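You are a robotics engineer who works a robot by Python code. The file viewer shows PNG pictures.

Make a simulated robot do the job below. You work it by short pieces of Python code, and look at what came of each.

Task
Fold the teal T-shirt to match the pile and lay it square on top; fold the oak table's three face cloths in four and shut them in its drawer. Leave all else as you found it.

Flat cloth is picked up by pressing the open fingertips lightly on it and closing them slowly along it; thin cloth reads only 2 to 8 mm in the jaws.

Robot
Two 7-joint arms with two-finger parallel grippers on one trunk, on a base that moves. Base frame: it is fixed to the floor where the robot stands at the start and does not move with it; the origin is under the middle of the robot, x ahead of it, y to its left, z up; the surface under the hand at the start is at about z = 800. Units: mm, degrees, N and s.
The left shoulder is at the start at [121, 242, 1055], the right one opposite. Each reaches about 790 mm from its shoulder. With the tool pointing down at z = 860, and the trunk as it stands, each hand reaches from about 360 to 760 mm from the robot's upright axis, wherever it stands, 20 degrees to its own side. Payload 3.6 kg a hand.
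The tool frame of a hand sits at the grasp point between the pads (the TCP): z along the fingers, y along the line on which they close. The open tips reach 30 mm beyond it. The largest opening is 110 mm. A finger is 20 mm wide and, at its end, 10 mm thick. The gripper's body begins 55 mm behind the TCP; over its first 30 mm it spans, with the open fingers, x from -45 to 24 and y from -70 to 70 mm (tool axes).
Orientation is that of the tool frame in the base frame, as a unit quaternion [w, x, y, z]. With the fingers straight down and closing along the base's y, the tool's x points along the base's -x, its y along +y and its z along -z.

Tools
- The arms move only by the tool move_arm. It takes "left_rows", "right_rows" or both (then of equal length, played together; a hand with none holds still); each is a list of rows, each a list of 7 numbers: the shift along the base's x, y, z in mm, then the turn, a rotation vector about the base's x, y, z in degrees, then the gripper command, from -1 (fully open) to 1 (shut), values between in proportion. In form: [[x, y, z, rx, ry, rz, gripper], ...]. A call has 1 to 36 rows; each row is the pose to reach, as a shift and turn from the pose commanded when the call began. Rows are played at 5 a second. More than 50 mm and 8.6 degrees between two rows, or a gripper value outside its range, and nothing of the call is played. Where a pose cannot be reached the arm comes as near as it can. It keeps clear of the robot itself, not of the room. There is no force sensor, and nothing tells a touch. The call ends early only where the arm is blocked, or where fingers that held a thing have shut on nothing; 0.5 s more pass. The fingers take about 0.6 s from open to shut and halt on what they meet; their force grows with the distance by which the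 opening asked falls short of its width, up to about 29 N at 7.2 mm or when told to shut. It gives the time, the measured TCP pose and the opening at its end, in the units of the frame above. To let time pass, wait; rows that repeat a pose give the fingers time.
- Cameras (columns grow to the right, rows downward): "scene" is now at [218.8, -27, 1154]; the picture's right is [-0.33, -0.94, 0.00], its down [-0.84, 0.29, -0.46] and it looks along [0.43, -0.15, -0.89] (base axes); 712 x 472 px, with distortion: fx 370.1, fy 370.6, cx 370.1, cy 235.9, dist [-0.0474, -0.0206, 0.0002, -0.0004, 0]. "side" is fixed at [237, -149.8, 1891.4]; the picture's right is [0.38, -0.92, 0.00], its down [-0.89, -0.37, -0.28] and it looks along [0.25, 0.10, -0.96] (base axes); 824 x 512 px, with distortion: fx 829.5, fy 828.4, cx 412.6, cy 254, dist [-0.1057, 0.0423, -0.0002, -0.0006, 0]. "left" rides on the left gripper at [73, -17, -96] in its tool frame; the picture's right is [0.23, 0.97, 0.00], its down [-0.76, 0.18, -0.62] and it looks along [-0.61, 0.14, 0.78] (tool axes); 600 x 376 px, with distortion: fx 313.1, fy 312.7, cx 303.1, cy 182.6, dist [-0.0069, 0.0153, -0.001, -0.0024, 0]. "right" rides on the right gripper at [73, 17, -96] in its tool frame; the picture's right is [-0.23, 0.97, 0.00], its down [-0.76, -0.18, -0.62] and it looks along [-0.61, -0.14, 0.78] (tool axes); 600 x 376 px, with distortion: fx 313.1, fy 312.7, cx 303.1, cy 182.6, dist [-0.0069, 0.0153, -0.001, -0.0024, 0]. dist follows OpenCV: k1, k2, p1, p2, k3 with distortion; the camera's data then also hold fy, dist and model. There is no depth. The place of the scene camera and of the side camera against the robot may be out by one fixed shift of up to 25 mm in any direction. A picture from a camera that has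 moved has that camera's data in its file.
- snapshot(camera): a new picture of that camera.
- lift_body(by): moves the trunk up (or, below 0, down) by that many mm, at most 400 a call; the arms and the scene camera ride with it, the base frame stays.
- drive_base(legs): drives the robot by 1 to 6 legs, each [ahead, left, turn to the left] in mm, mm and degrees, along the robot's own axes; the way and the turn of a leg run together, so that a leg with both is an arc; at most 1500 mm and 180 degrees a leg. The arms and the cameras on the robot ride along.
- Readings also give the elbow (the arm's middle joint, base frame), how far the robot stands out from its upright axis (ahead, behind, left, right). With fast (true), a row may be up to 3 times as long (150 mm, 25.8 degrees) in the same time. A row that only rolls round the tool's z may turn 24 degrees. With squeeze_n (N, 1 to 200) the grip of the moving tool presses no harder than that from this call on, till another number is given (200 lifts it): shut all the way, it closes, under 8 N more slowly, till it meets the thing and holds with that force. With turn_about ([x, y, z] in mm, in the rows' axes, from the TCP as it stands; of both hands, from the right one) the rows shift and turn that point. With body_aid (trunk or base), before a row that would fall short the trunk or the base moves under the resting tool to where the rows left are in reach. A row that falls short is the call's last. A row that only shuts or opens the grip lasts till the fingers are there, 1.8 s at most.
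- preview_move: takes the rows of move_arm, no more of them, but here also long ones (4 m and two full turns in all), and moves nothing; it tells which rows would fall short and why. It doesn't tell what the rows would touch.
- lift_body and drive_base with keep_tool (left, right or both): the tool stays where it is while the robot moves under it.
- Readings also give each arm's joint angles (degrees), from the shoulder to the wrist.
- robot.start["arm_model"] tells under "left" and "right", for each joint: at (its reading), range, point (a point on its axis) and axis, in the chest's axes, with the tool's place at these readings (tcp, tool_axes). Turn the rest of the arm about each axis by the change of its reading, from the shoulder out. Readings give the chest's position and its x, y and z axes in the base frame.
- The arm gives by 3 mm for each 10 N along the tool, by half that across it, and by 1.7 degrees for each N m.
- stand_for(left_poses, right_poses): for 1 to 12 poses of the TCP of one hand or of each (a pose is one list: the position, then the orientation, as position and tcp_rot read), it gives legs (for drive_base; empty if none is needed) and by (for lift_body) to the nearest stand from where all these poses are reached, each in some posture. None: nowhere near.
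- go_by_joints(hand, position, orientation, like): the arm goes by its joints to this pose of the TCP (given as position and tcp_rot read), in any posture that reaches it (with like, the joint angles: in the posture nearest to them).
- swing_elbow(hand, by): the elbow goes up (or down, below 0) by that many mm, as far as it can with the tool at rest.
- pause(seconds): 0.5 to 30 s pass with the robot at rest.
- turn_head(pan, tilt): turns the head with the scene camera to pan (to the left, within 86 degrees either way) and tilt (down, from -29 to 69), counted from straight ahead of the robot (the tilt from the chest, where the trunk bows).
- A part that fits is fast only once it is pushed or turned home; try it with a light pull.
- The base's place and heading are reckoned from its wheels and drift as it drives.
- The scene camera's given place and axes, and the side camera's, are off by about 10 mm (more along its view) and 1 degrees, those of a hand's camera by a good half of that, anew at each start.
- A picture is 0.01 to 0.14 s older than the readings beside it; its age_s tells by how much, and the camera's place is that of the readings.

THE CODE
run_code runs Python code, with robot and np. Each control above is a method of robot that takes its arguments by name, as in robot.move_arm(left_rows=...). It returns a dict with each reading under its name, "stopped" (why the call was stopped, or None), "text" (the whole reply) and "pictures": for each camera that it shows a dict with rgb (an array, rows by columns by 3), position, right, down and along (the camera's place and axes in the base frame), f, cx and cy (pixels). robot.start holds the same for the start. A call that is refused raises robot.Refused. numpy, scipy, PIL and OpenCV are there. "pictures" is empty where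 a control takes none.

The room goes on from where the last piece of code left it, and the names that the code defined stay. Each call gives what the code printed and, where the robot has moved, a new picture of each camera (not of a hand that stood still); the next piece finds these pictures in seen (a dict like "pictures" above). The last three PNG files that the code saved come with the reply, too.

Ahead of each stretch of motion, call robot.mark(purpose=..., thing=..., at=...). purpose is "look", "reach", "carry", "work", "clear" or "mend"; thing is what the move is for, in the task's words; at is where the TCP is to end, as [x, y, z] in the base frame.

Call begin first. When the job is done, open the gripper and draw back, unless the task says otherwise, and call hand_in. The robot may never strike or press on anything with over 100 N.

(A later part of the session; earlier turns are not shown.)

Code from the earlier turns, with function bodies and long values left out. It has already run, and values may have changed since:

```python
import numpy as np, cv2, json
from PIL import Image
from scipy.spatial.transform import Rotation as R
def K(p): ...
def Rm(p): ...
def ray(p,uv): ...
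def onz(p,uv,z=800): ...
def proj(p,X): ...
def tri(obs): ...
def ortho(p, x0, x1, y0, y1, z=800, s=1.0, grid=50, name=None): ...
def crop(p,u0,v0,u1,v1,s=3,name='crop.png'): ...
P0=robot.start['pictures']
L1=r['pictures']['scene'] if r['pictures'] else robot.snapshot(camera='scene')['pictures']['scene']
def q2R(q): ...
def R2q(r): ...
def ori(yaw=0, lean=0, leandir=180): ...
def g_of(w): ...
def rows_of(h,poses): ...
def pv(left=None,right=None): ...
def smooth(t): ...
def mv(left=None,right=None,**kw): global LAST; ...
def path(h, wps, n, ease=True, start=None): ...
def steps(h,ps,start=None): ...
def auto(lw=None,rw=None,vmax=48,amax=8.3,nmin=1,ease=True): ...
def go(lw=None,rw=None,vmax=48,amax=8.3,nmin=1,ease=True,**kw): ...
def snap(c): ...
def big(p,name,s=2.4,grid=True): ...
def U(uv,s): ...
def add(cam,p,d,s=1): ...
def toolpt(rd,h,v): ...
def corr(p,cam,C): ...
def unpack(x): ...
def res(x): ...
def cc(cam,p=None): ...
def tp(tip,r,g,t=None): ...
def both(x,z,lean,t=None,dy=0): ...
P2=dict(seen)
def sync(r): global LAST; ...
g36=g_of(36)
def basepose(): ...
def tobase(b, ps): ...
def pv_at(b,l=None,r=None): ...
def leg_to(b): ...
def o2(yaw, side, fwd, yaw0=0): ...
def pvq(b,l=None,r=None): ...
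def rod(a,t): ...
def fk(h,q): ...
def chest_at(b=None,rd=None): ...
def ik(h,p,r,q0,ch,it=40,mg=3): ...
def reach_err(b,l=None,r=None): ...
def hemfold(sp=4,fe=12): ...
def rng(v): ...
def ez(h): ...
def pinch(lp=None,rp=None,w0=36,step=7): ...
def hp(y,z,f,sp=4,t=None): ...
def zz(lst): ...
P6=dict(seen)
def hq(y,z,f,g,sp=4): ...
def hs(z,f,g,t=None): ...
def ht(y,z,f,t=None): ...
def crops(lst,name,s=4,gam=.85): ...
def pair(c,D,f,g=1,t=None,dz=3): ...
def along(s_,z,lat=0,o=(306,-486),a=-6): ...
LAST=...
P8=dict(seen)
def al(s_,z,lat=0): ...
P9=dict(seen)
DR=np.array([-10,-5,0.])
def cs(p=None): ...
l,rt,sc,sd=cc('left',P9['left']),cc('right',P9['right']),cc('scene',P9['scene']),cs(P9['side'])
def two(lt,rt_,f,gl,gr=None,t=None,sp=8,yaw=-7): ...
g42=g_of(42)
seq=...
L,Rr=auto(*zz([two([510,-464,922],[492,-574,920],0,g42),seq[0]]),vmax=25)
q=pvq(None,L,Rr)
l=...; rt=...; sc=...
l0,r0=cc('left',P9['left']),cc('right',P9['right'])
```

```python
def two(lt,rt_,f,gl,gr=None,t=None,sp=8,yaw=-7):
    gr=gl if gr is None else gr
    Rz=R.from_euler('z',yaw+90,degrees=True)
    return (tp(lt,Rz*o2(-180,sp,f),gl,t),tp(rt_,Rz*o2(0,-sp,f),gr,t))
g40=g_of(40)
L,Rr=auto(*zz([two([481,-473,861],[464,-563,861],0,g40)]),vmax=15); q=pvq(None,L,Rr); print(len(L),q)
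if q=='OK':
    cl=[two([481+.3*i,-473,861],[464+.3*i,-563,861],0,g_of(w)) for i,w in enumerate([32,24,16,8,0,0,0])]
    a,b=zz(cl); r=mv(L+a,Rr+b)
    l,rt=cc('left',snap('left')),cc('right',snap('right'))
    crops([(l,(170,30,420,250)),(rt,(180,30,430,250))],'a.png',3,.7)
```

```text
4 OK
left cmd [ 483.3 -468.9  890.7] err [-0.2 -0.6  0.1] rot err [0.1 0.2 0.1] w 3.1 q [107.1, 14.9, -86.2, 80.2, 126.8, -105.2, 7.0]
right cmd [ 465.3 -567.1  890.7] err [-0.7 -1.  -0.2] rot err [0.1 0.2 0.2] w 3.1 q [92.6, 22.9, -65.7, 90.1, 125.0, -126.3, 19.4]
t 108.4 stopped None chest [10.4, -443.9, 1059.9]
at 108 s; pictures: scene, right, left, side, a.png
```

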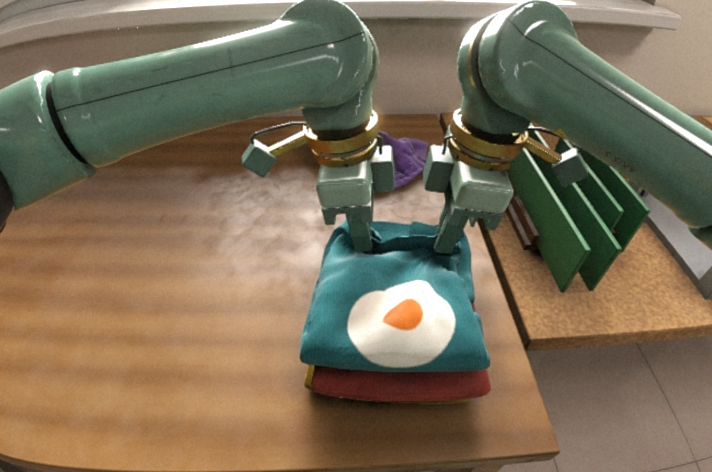

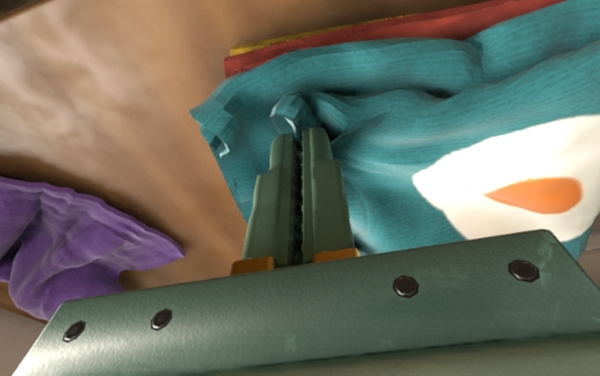

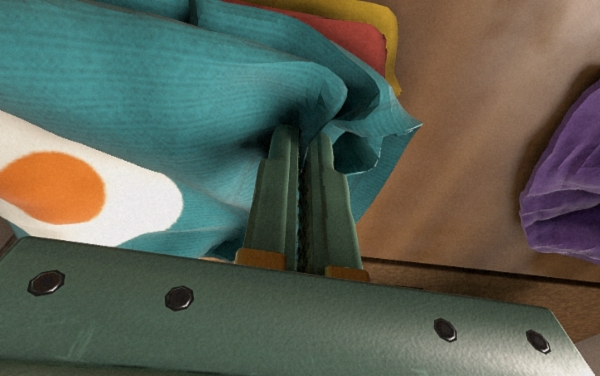

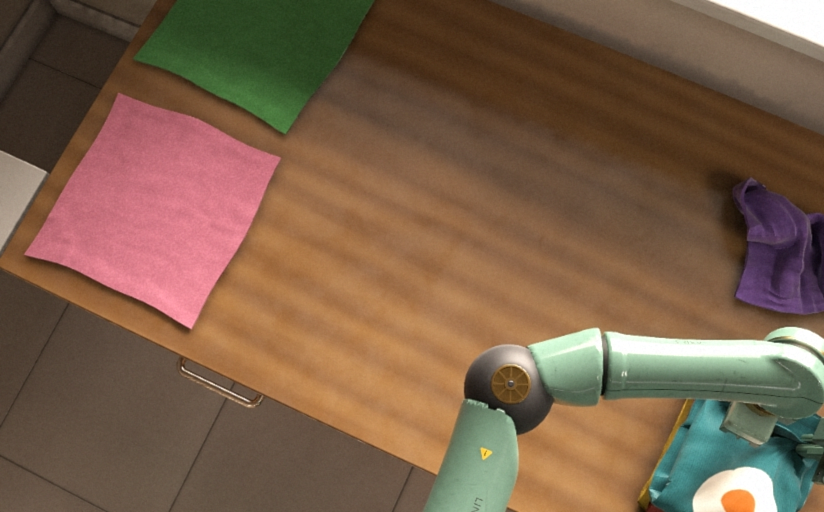

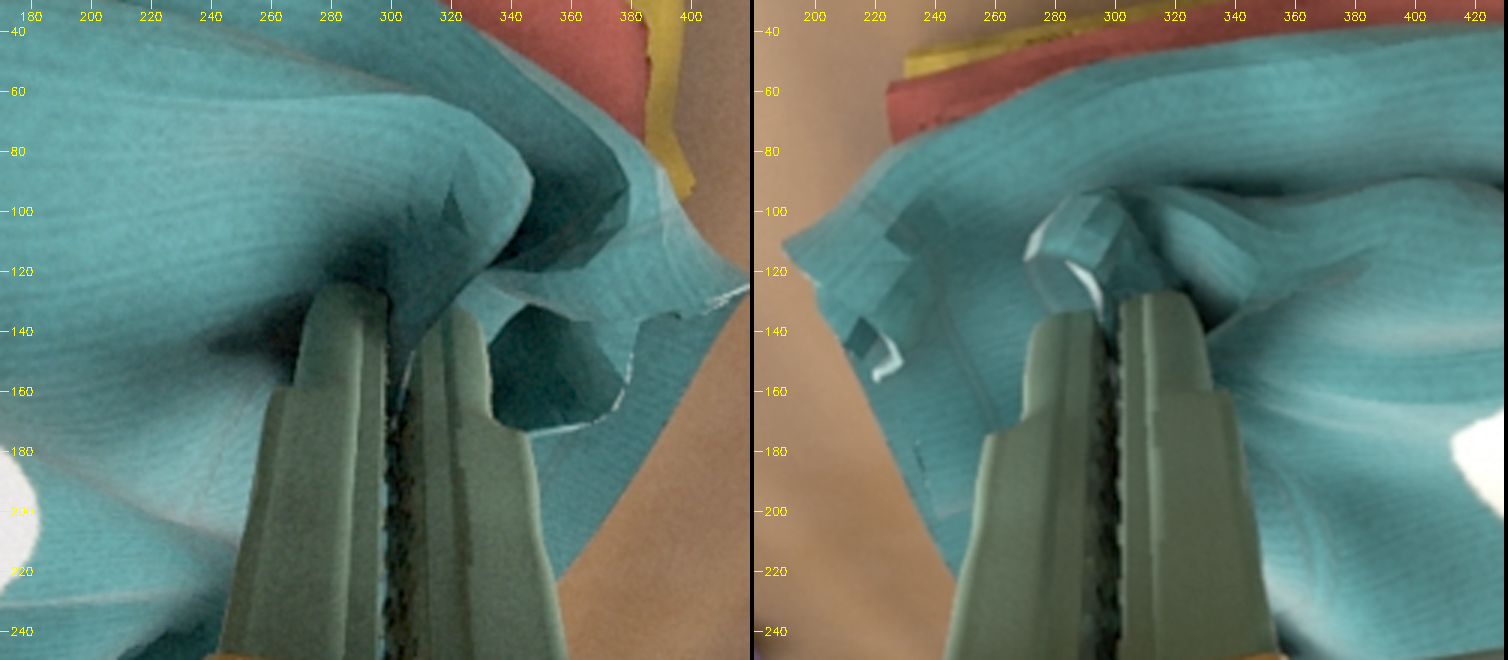

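```python
P10=dict(seen)
Image.fromarray(np.hstack([ortho(cc('scene',p['scene']),270,560,-630,-380,z=z,s=2) for p,z in ((P9,850),(P10,850),(P10,828))])).save('a.png')
Image.fromarray(np.hstack([ortho(cs(p['side']),270,560,-630,-380,z=z,s=2) for p,z in ((P6,838),(P9,850),(P10,850))])).save('b.png')
```

```text
at 108 s; pictures: a.png, b.png
```

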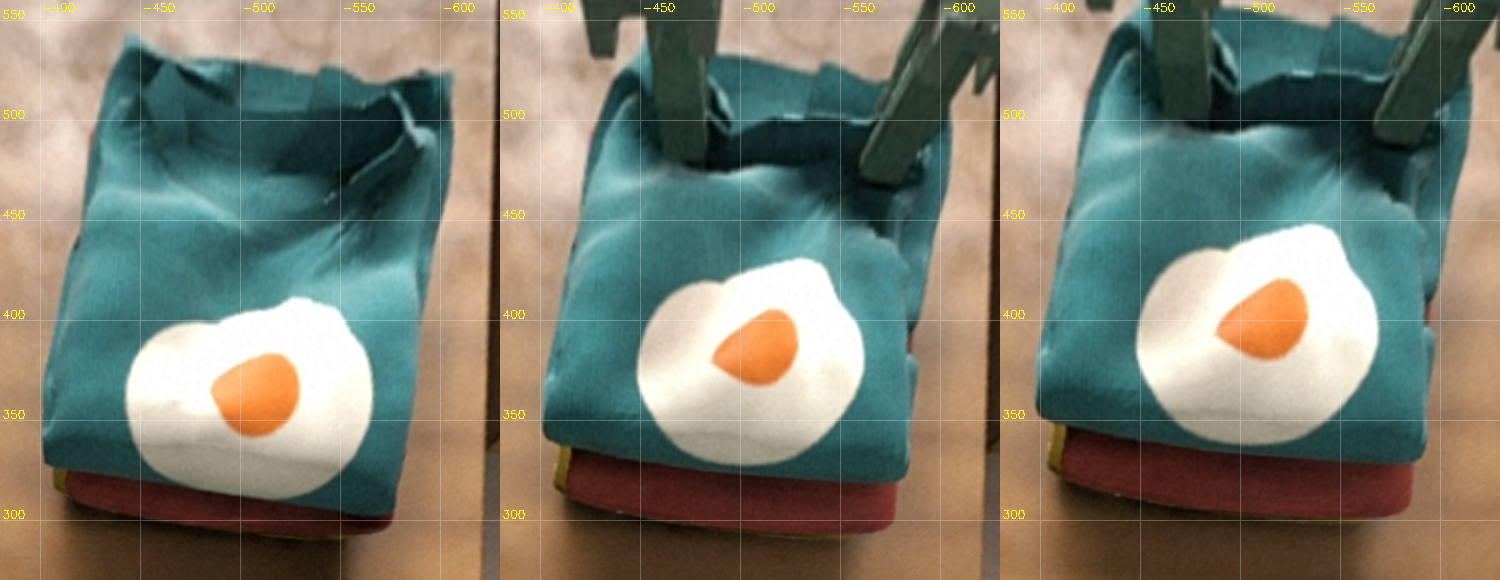

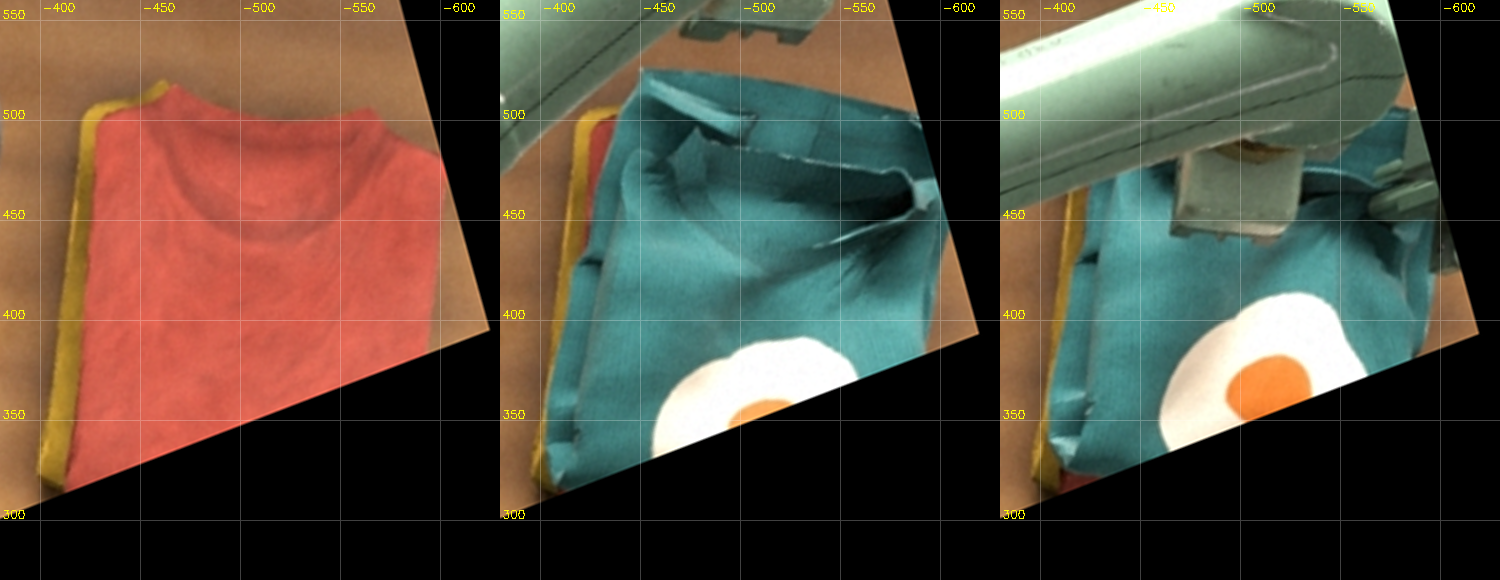

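```python
w=[two([477,-469,885],[459,-561,885],-8,1),two([470,-466,875],[454,-560,874],-20,1),two([472,-466,858],[457,-560,855],-28,1)]
L,Rr=auto(*zz(w),vmax=12,amax=5); q=pvq(None,L,Rr); print(len(L),q)
if q=='OK':
    robot.mark(purpose="mend",thing="teal T-shirt (lay the collar flat)",at=list(L[-1][0]))
    r=mv(L,Rr)
    l,rt=cc('left',snap('left')),cc('right',snap('right'))
    crops([(l,(170,30,420,250)),(rt,(180,30,430,250))],'a.png',3,.7)
```

```text
8 OK
left cmd [ 486.4 -463.6  884.2] err [-0.7 -0.5  0.5] rot err [-0.3  0.1  0. ] w 3.1 q [106.6, 1.6, -91.1, 43.8, 164.1, -131.8, 3.9]
right cmd [ 470.3 -565.8  881.2] err [-0.1 -0.3  0.6] rot err [ 0.1 -0.   0.2] w 3.1 q [99.6, 12.9, -76.9, 57.6, 158.6, -139.6, 16.3]
t 110.4 stopped None chest [10.4, -443.9, 1059.9]
at 111 s; pictures: scene, right, left, side, a.png
```

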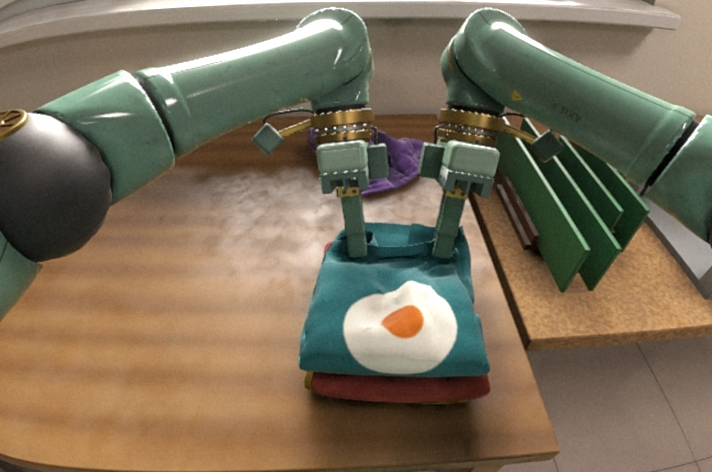

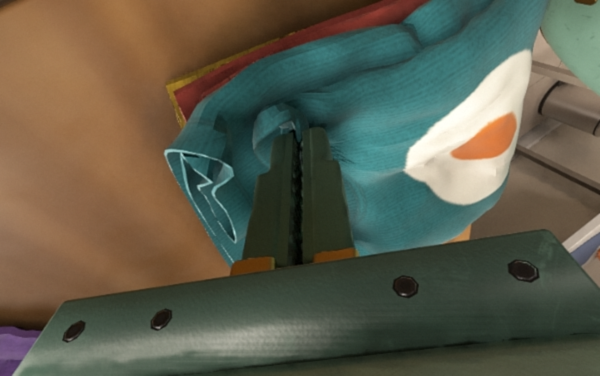

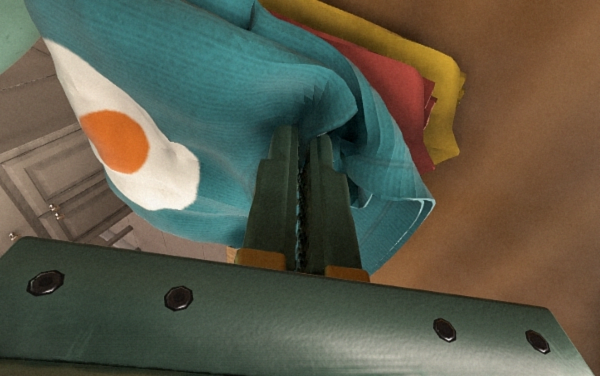

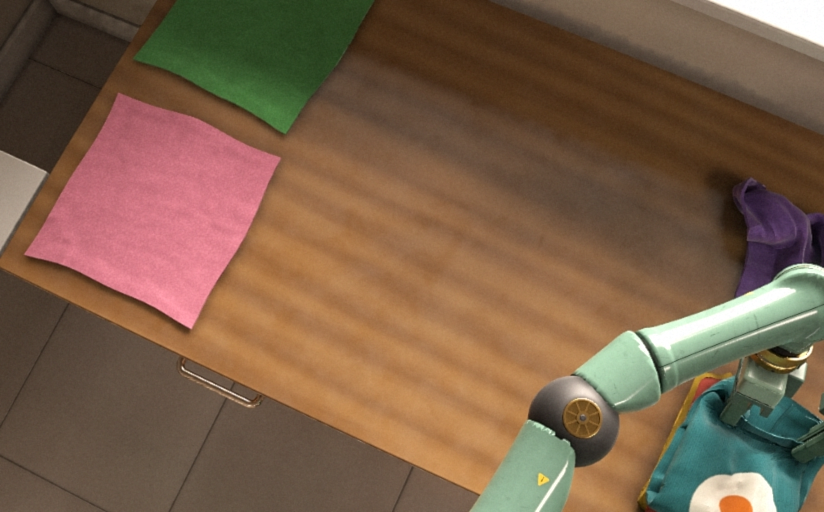

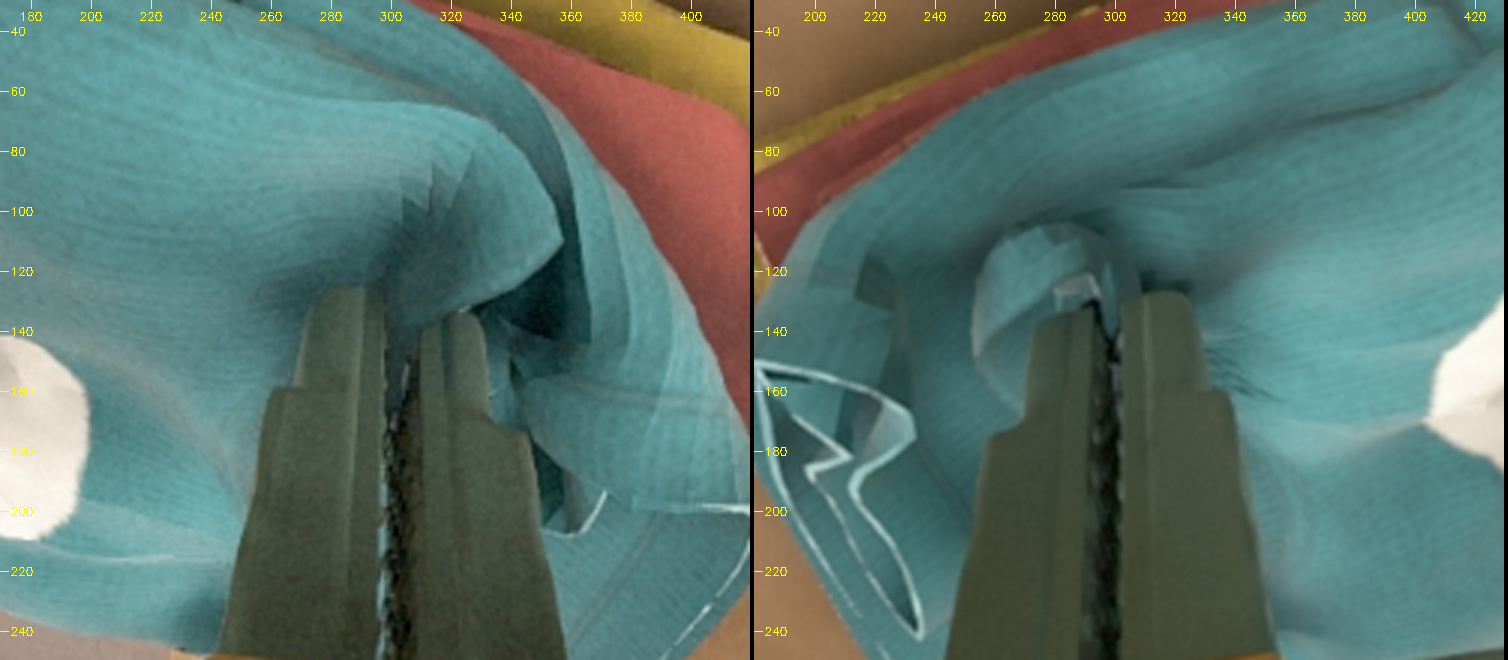

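```python
g24=g_of(24)
first=two([474,-466,859],[459,-560,856],-28,g24)
r=mv([first[0]],[first[1]])
w=[two([500,-467,864],[487,-563,861],-20,g24),two([528,-466,878],[516,-570,875],-10,g24),two([540,-450,935],[530,-585,932],0,g36)]
L,Rr=auto(*zz(w),vmax=20,amax=6); q=pvq(None,L,Rr); print(len(L),q)
if q=='OK':
    robot.mark(purpose="clear",thing="teal T-shirt",at=list(L[-1][0]))
    r=mv(L,Rr)
    crops([(snap('scene'),(280,180,520,420))],'a.png',4)
```

```text
left cmd [ 488.4 -463.6  885.2] err [-0.5 -0.5  0.1] rot err [-0.1 -0.   0. ] w 24.1 q [106.6, 1.0, -91.1, 42.6, 164.4, -132.4, 3.6]
right cmd [ 472.3 -565.8  882.2] err [-0.3 -0.8 -0. ] rot err [0.1 0.  0. ] w 23.8 q [99.8, 12.6, -77.0, 56.7, 158.7, -139.9, 16.1]
t 113.3 stopped None chest [10.4, -443.9, 1059.9]
9 OK
left cmd [ 540.5 -445.9  964.7] err [-0.2 -0.4 -0.3] rot err [-0.1 -0.3 -0.1] w 37.1 q [115.0, 11.6, -85.1, 61.8, 137.2, -114.5, -2.3]
right cmd [ 529.5 -589.1  961.7] err [-0.3 -1.  -0.4] rot err [0.2 0.2 0. ] w 36.0 q [104.0, 16.5, -65.3, 66.8, 132.0, -132.4, 9.5]
t 115.8 stopped None chest [10.7, -443.9, 1059.6]
at 116 s; pictures: scene, right, left, side, a.png
```

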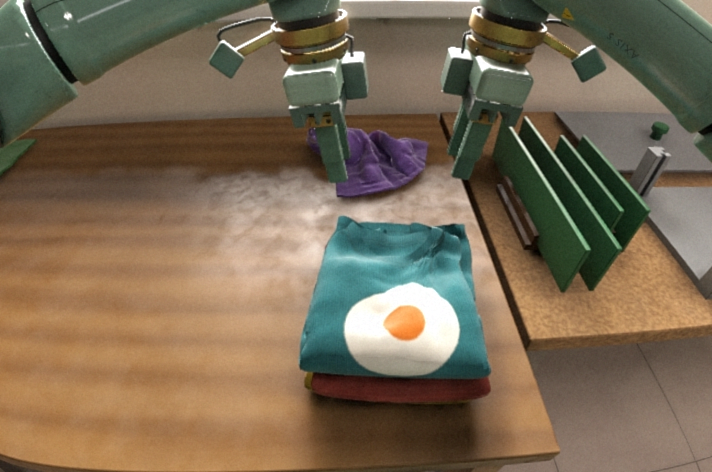

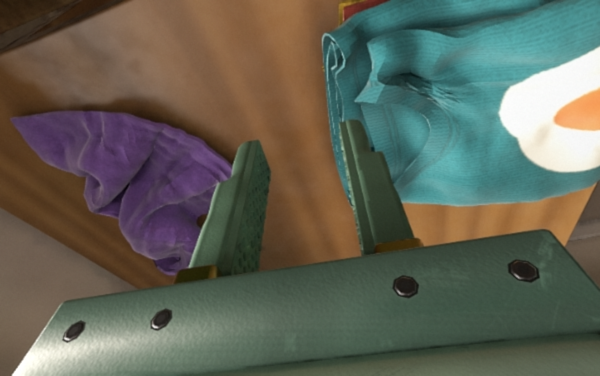

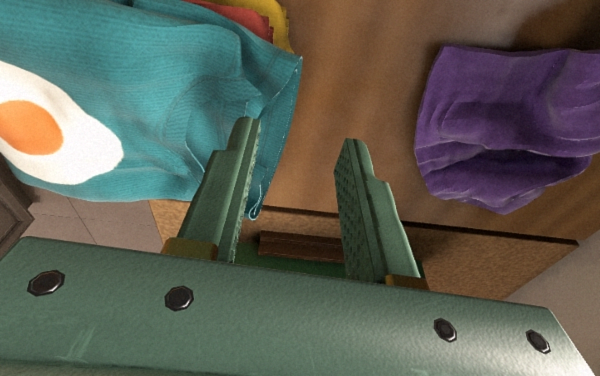

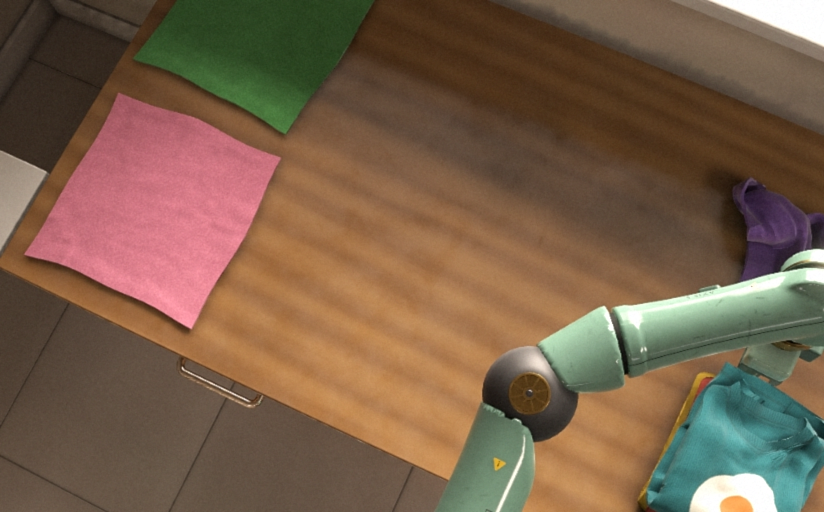

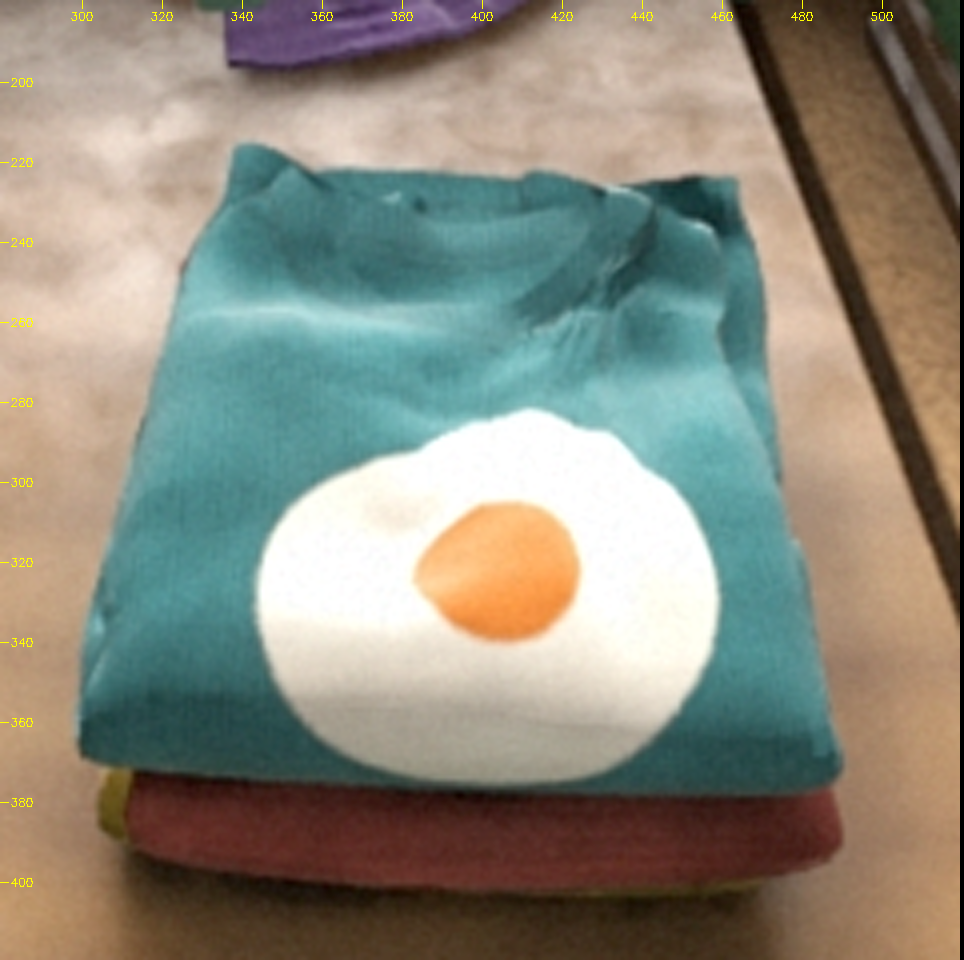

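```python
P11=dict(seen)
l,rt,sc,sd=cc('left'),cc('right'),cc('scene'),cs()
def blob(p,box,cond):
    u0,v0,u1,v1=box; im=p['rgb'][v0:v1,u0:u1].astype(float); m=cond(im); ys,xs=np.nonzero(m); return (xs.mean()+u0,ys.mean()+v0)
org=lambda im:(im[...,0]>170)&(im[...,0]>1.35*im[...,1])&(im[...,2]<130)
a=blob(l,(0,90,80,165),org); b=blob(sc,(375,295,435,350),org); print(a,b,tri([(l,a),(sc,b)]))
def teal(p):
    hsv=cv2.cvtColor(p['rgb'],cv2.COLOR_RGB2HSV); return (hsv[...,0]>75)&(hsv[...,0]<105)&(hsv[...,1]>70)
red=np.array([(503,-427),(517,-466),(505,-564),(482,-602),(296,-582),(315,-411)])
out=[]
for c,z in ((sc,852),(sd,852),(l,852)):
    im=ortho(c,270,560,-630,-380,z=z,s=2)
    pts=np.array([[( -380-y)*2,(560-x)*2] for x,y in red],np.int32); cv2.polylines(im,[pts],True,(255,0,0),1); out.append(im)
Image.fromarray(np.hstack(out)).save('a.png')
crops([(l,(380,20,600,230)),(rt,(0,90,260,290))],'b.png',3,.6)
crops([(sc,(290,110,450,210))],'c.png',7,.6)
```

```text
(np.float64(28.818781528909586), np.float64(128.0500582072177)) (np.float64(406.40715883668906), np.float64(323.17002237136467)) (array([ 359.067, -506.546,  876.821]), array([1., 1.]))
at 116 s; pictures: a.png, b.png, c.png
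```

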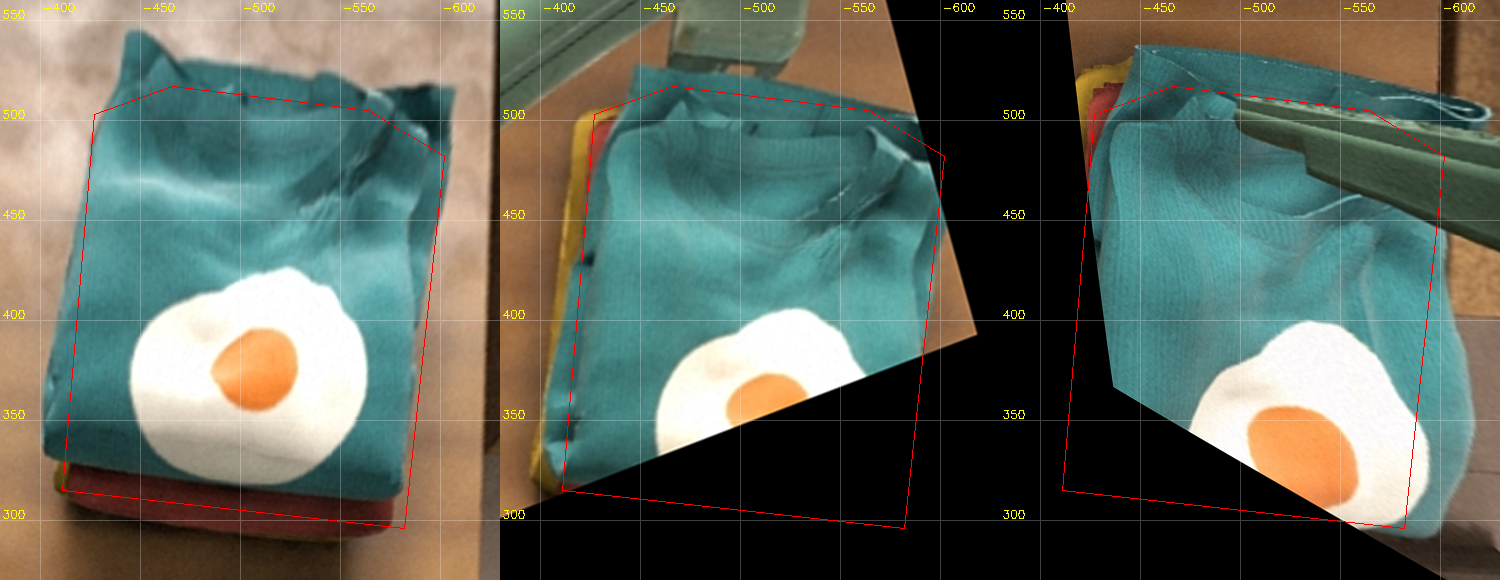

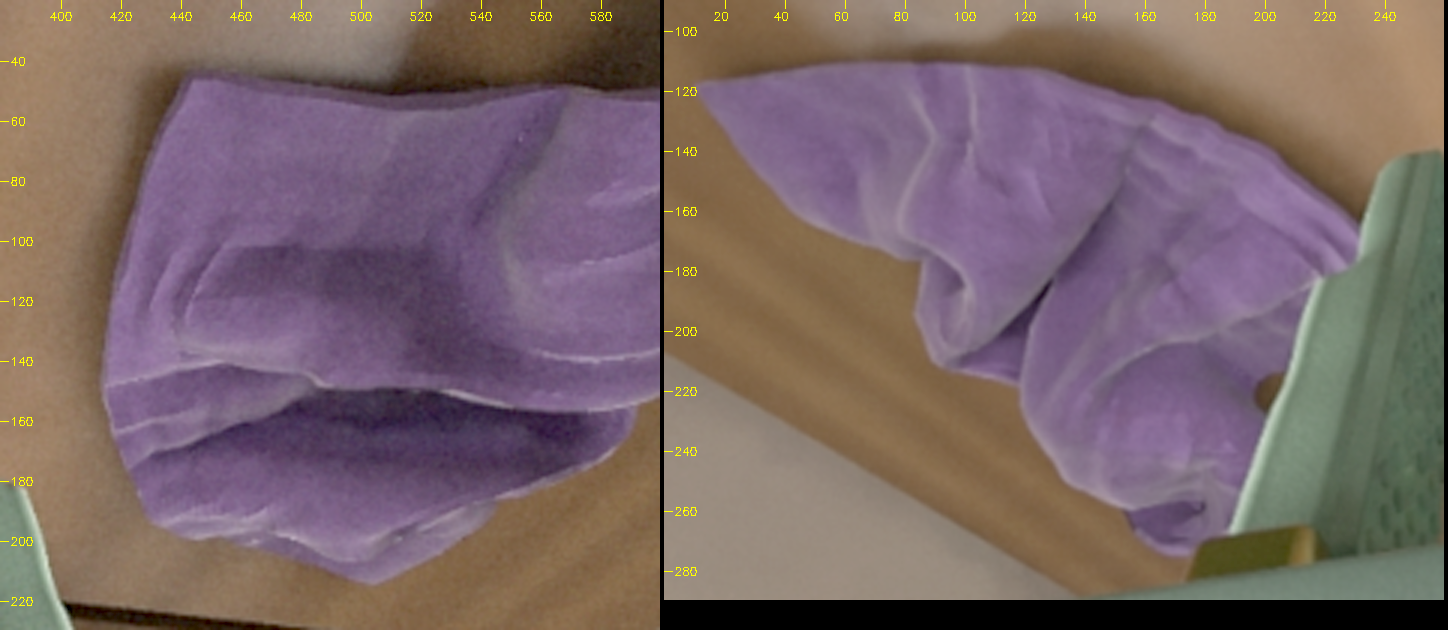

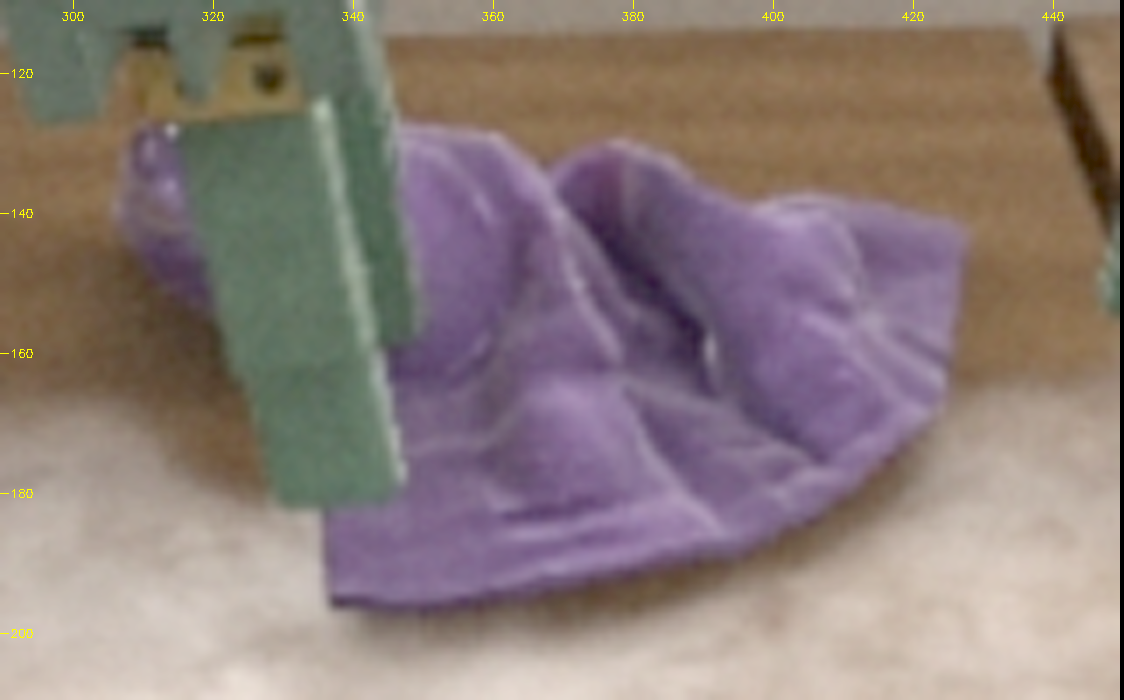

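```python
robot.mark(purpose="look",thing="oak table and its face cloths",at=[530,-589,962])
r=robot.turn_head(pan=-52,tilt=18); LAST=r
p=snap('scene'); big(p,'a.png',2)
print(LAST['right_elbow'])
```

```text
[306.0, -778.1, 1053.0]
at 117 s; pictures: scene, side, a.png
```

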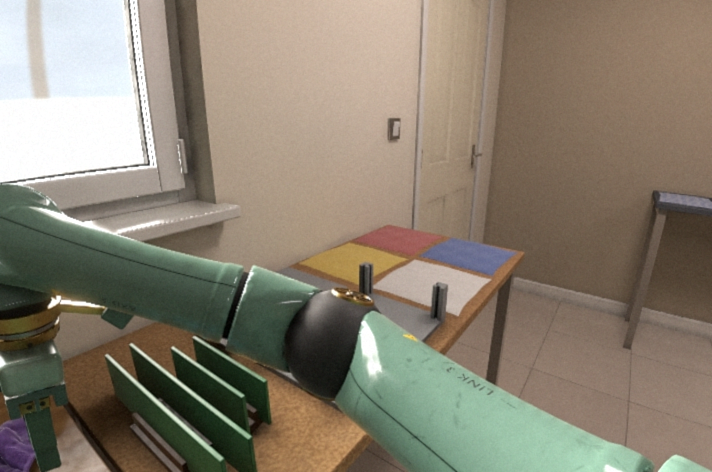

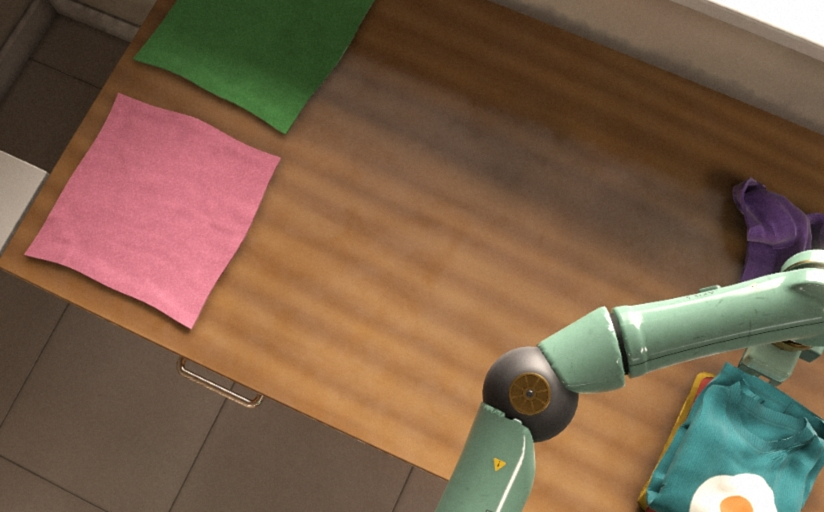

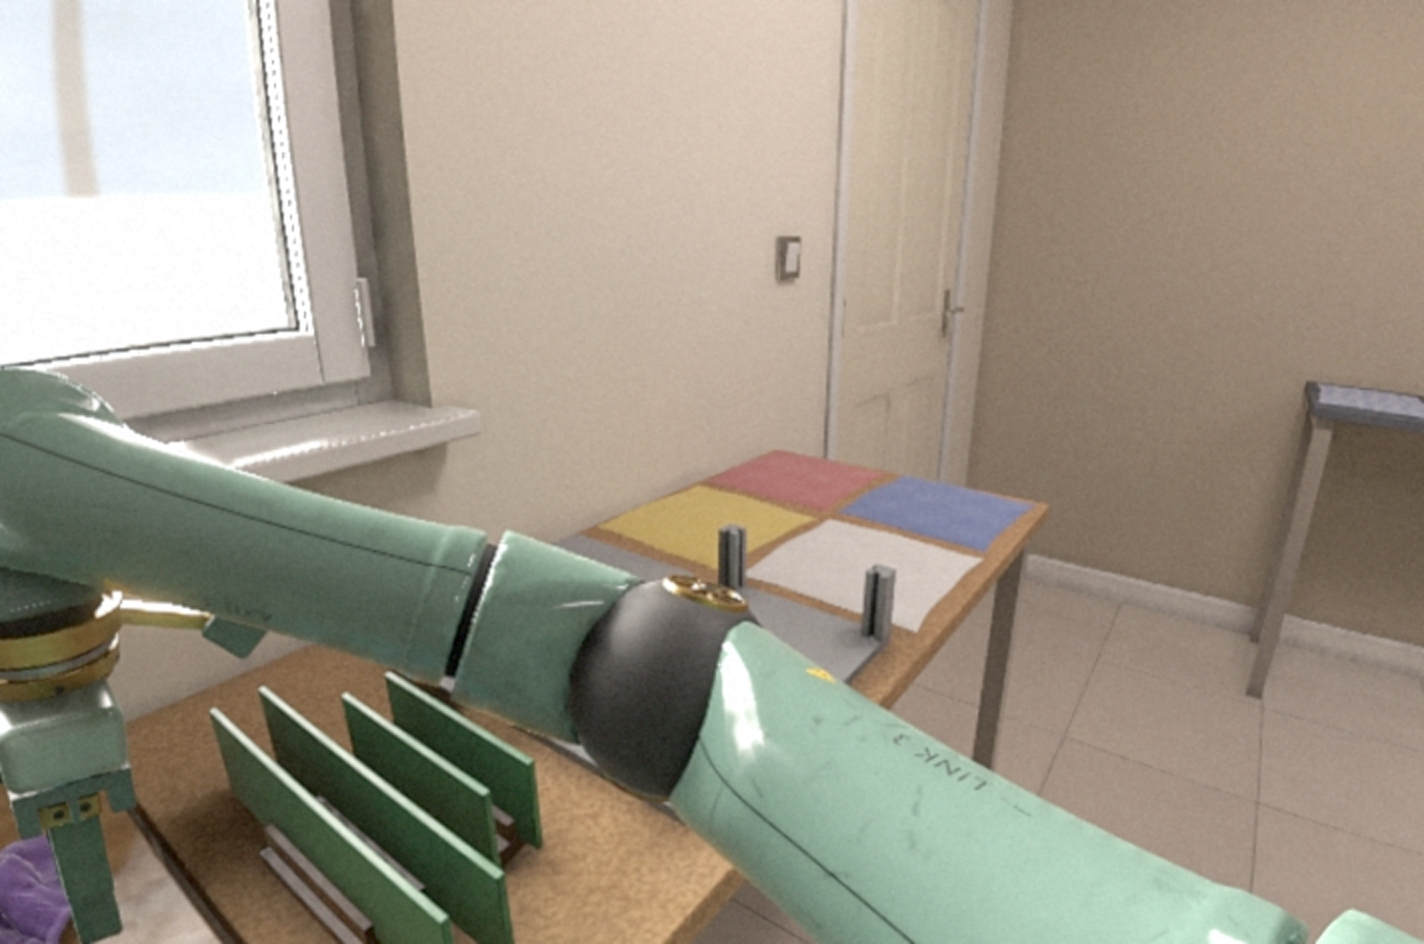

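```python
box=(590,860,-660,-370)
ims=[ortho(c,*box,z=808,s=2) for c in (cc('left',P11['left']),cc('right',P11['right']))]
Image.fromarray((255*(np.hstack(ims)/255.)**.6).astype(np.uint8)).save('a.png')
ims=[ortho(c,*box,z=808,s=2) for c in (cs(P8['side']),cc('scene',P8['scene']))]
Image.fromarray((255*(np.hstack(ims)/255.)**.6).astype(np.uint8)).save('b.png')
crops([(P8['side'],(720,165,824,325)),(P2['scene'],(430,125,565,215))],'c.png',6,.55)
print('B',tri([(cc('right',P11['right']),(11,117)),(cc('right',P9['right']),(26,121)),(cc('scene',P11['scene']),(428,143))]))
print('A',tri([(cc('left',P11['left']),(443,45)),(cc('left',P9['left']),(417,47)),(cc('scene',P11['scene']),(337,196)),(cs(P8['side']),(735,296))]))
```

```text
B (array([ 766.554, -612.997,  821.751]), array([1.6, 0.8, 1.2]))
A (array([ 632.823, -443.107,  817.094]), array([3.4, 2.4, 2.5, 4.7]))
at 117 s; pictures: a.png, b.png, c.png
```

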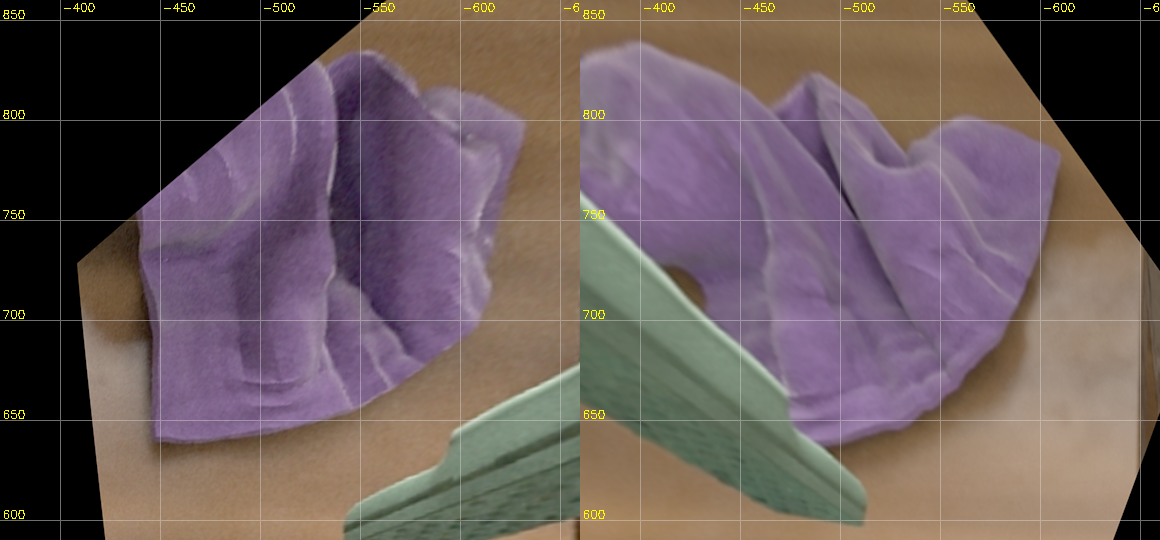

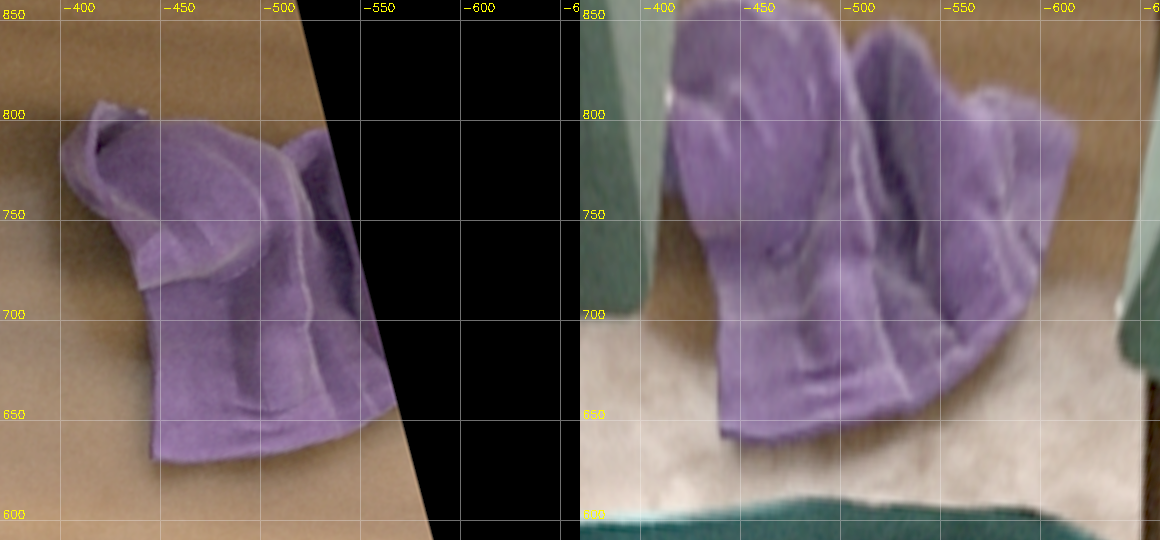

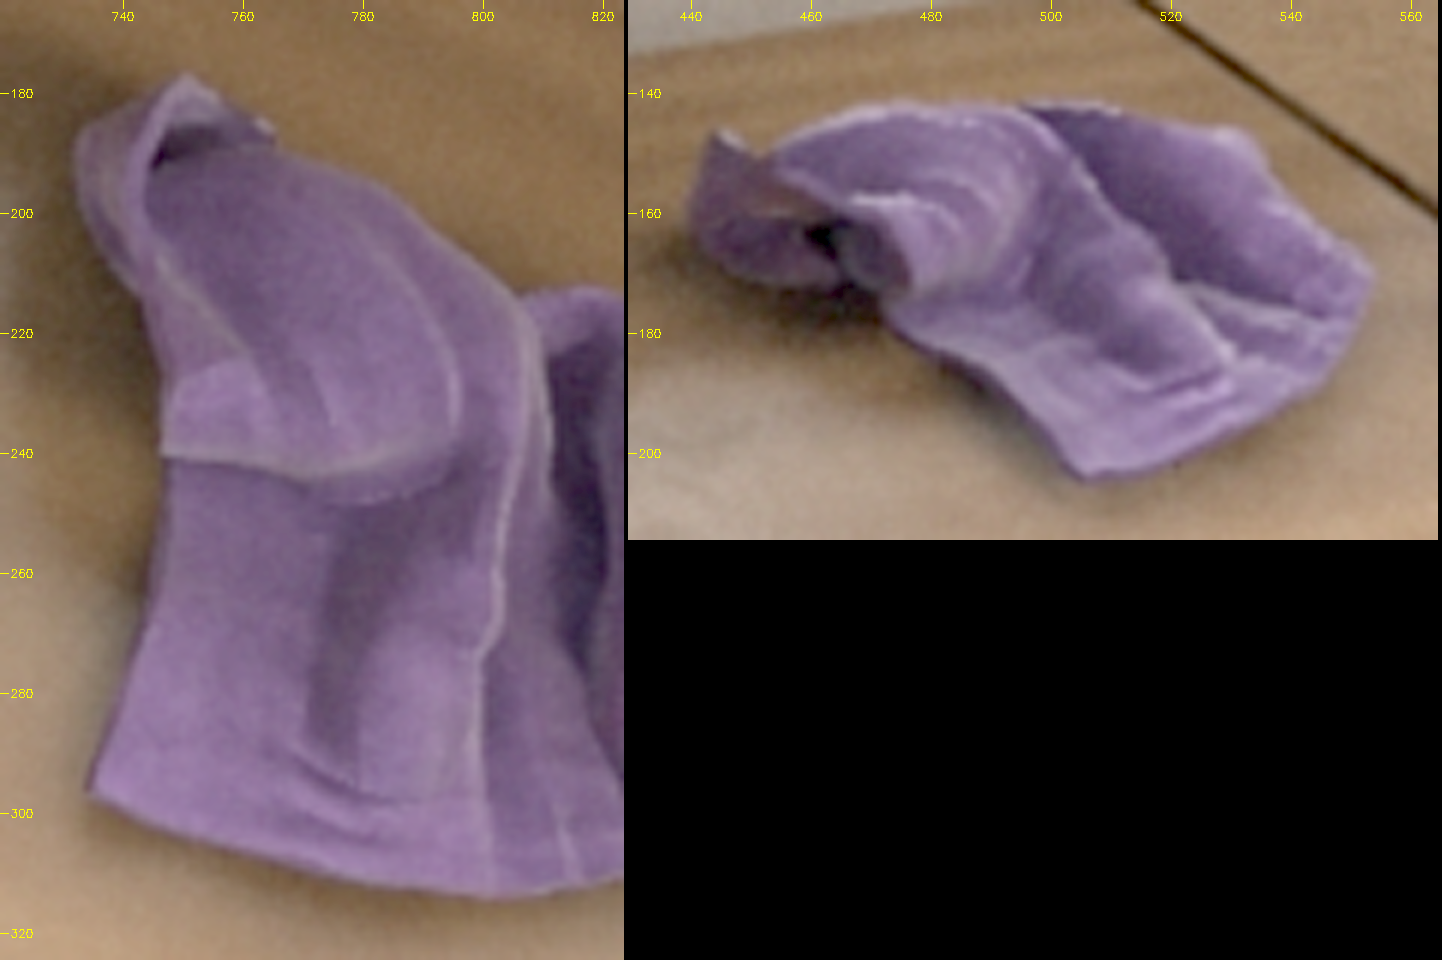

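```python
print('leg foot',onz(cc('scene',P0['scene']),[(540,339)],0),onz(cc('scene',L1),[(445,460)],0))
for z in (100,200,300): print('base front',z,onz(cc('scene',P0['scene']),[(330,450),(420,424),(470,445)],z).round(0).tolist())
print('table corner',onz(cc('scene',P8['scene']),[(557,452),(10,456)],804), 'handle',onz(cs(P8['side']),[(180,372),(253,407)],760))
ch=LAST['stands out']; print(ch)
def edgepose(tip,az,g,lean=0,leandir=180,hand='left',t=None):
    # closing axis along azimuth az (about 0 = along x); camera on the hand's outer side
    return tp(tip,ori(az-90 if hand=='left' else az+90,lean,leandir),g,t)
A=edgepose([648,-457,807],5,0); B=edgepose([752,-597,801],78,0,hand='right'); B2=edgepose([752,-597,801],78-180,0,hand='right')
for b in ([40,-370,0],[60,-360,-5],[80,-350,0],[60,-330,-10],[70,-300,-15],[60,-280,-20]):
    print(b,np.round(reach_err(b,[A],[B])),np.round(reach_err(b,[A],[B2])),pvq(b,[A],[B]))
```

```text
leg foot [[ 281.678 -598.593    0.   ]] [[ 286.156 -588.252    0.   ]]
base front 100 [[202.0, 91.0, 100.0], [186.0, -145.0, 100.0], [99.0, -247.0, 100.0]]
base front 200 [[204.0, 81.0, 200.0], [190.0, -133.0, 200.0], [111.0, -225.0, 200.0]]
base front 300 [[207.0, 70.0, 300.0], [194.0, -122.0, 300.0], [124.0, -204.0, 300.0]]
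table corner [[ 250.275 -639.382  804.   ]
 [ 268.146 -101.531  804.   ]] handle [[253.813 226.781 760.   ]
 [249.312 111.268 760.   ]]
[690.0, 310.0, 340.0, 380.0]
[40, -370, 0] [0. 0.] [0. 0.] OK
[60, -360, -5] [0. 0.] [0. 0.] OK
[80, -350, 0] [0. 0.] [0. 0.] OK
[60, -330, -10] [0. 9.] [0. 9.] right : row 1 (row 1: the arm is stretched; short by 21.0 mm and 11.0 degrees
[70, -300, -15] [ 0. 19.] [ 0. 19.] right : row 1 (row 1: the arm is stretched; short by 45.0 mm and 26.0 degrees
[60, -280, -20] [ 0. 44.] [ 0. 44.] right : row 1 (row 1: the arm is stretched; short by 86.0 mm and 47.0 degrees
at 117 s; pictures: scene, side
```

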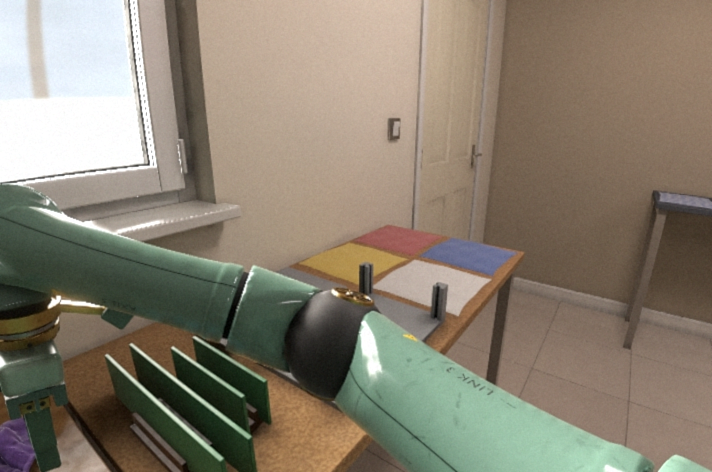

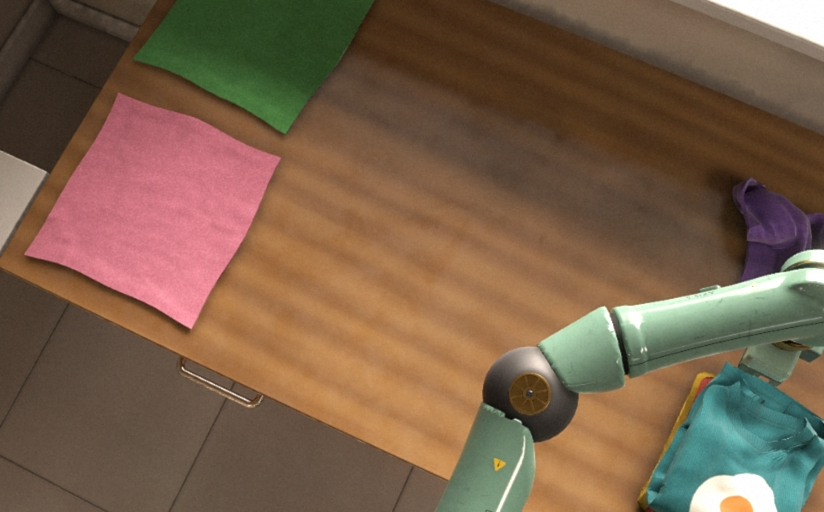

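```python
robot.mark(purpose="reach",thing="purple face cloth",at=[648,-457,885])
robot.turn_head(pan=-18,tilt=40)
r=robot.drive_base(legs=[leg_to([60,-352,0])]); sync(r)
g40=g_of(40)
lw=[edgepose([648,-460,865],5,g40)]; rw=[edgepose([735,-570,905],50,g40,hand='right'),edgepose([750,-598,860],78,g40,hand='right')]
L,Rr=auto(lw,rw); q=pvq(None,L,Rr); print(len(L),q)
if q=='OK': r=mv(L,Rr); print(r['right_elbow'],r['left_elbow'])
```

```text
base [60.9, -352.6, -0.1] L [695.4, -307.8, 964.9] R [697.7, -451.8, 961.7] chest [167.2, -353.4, 1059.7] stopped None
12 OK
left cmd [ 648. -460.  895.] err [-0.5  0.5  0.3] rot err [ 0.  -0.2 -0.1] w 40.1 q [111.4, -15.5, -91.8, 44.7, 131.3, -111.0, 11.4]
right cmd [ 750. -598.  890.] err [ 0.  -0.3 -0.5] rot err [0.1 0.2 0.2] w 39.1 q [93.1, 19.2, -48.3, 51.6, 109.8, -140.4, -92.4]
t 125.4 stopped None chest [167.6, -353.4, 1058.8]
[483.1, -678.0, 1002.0] [477.9, -224.0, 1077.0]
at 125 s; pictures: scene, right, left, side
```

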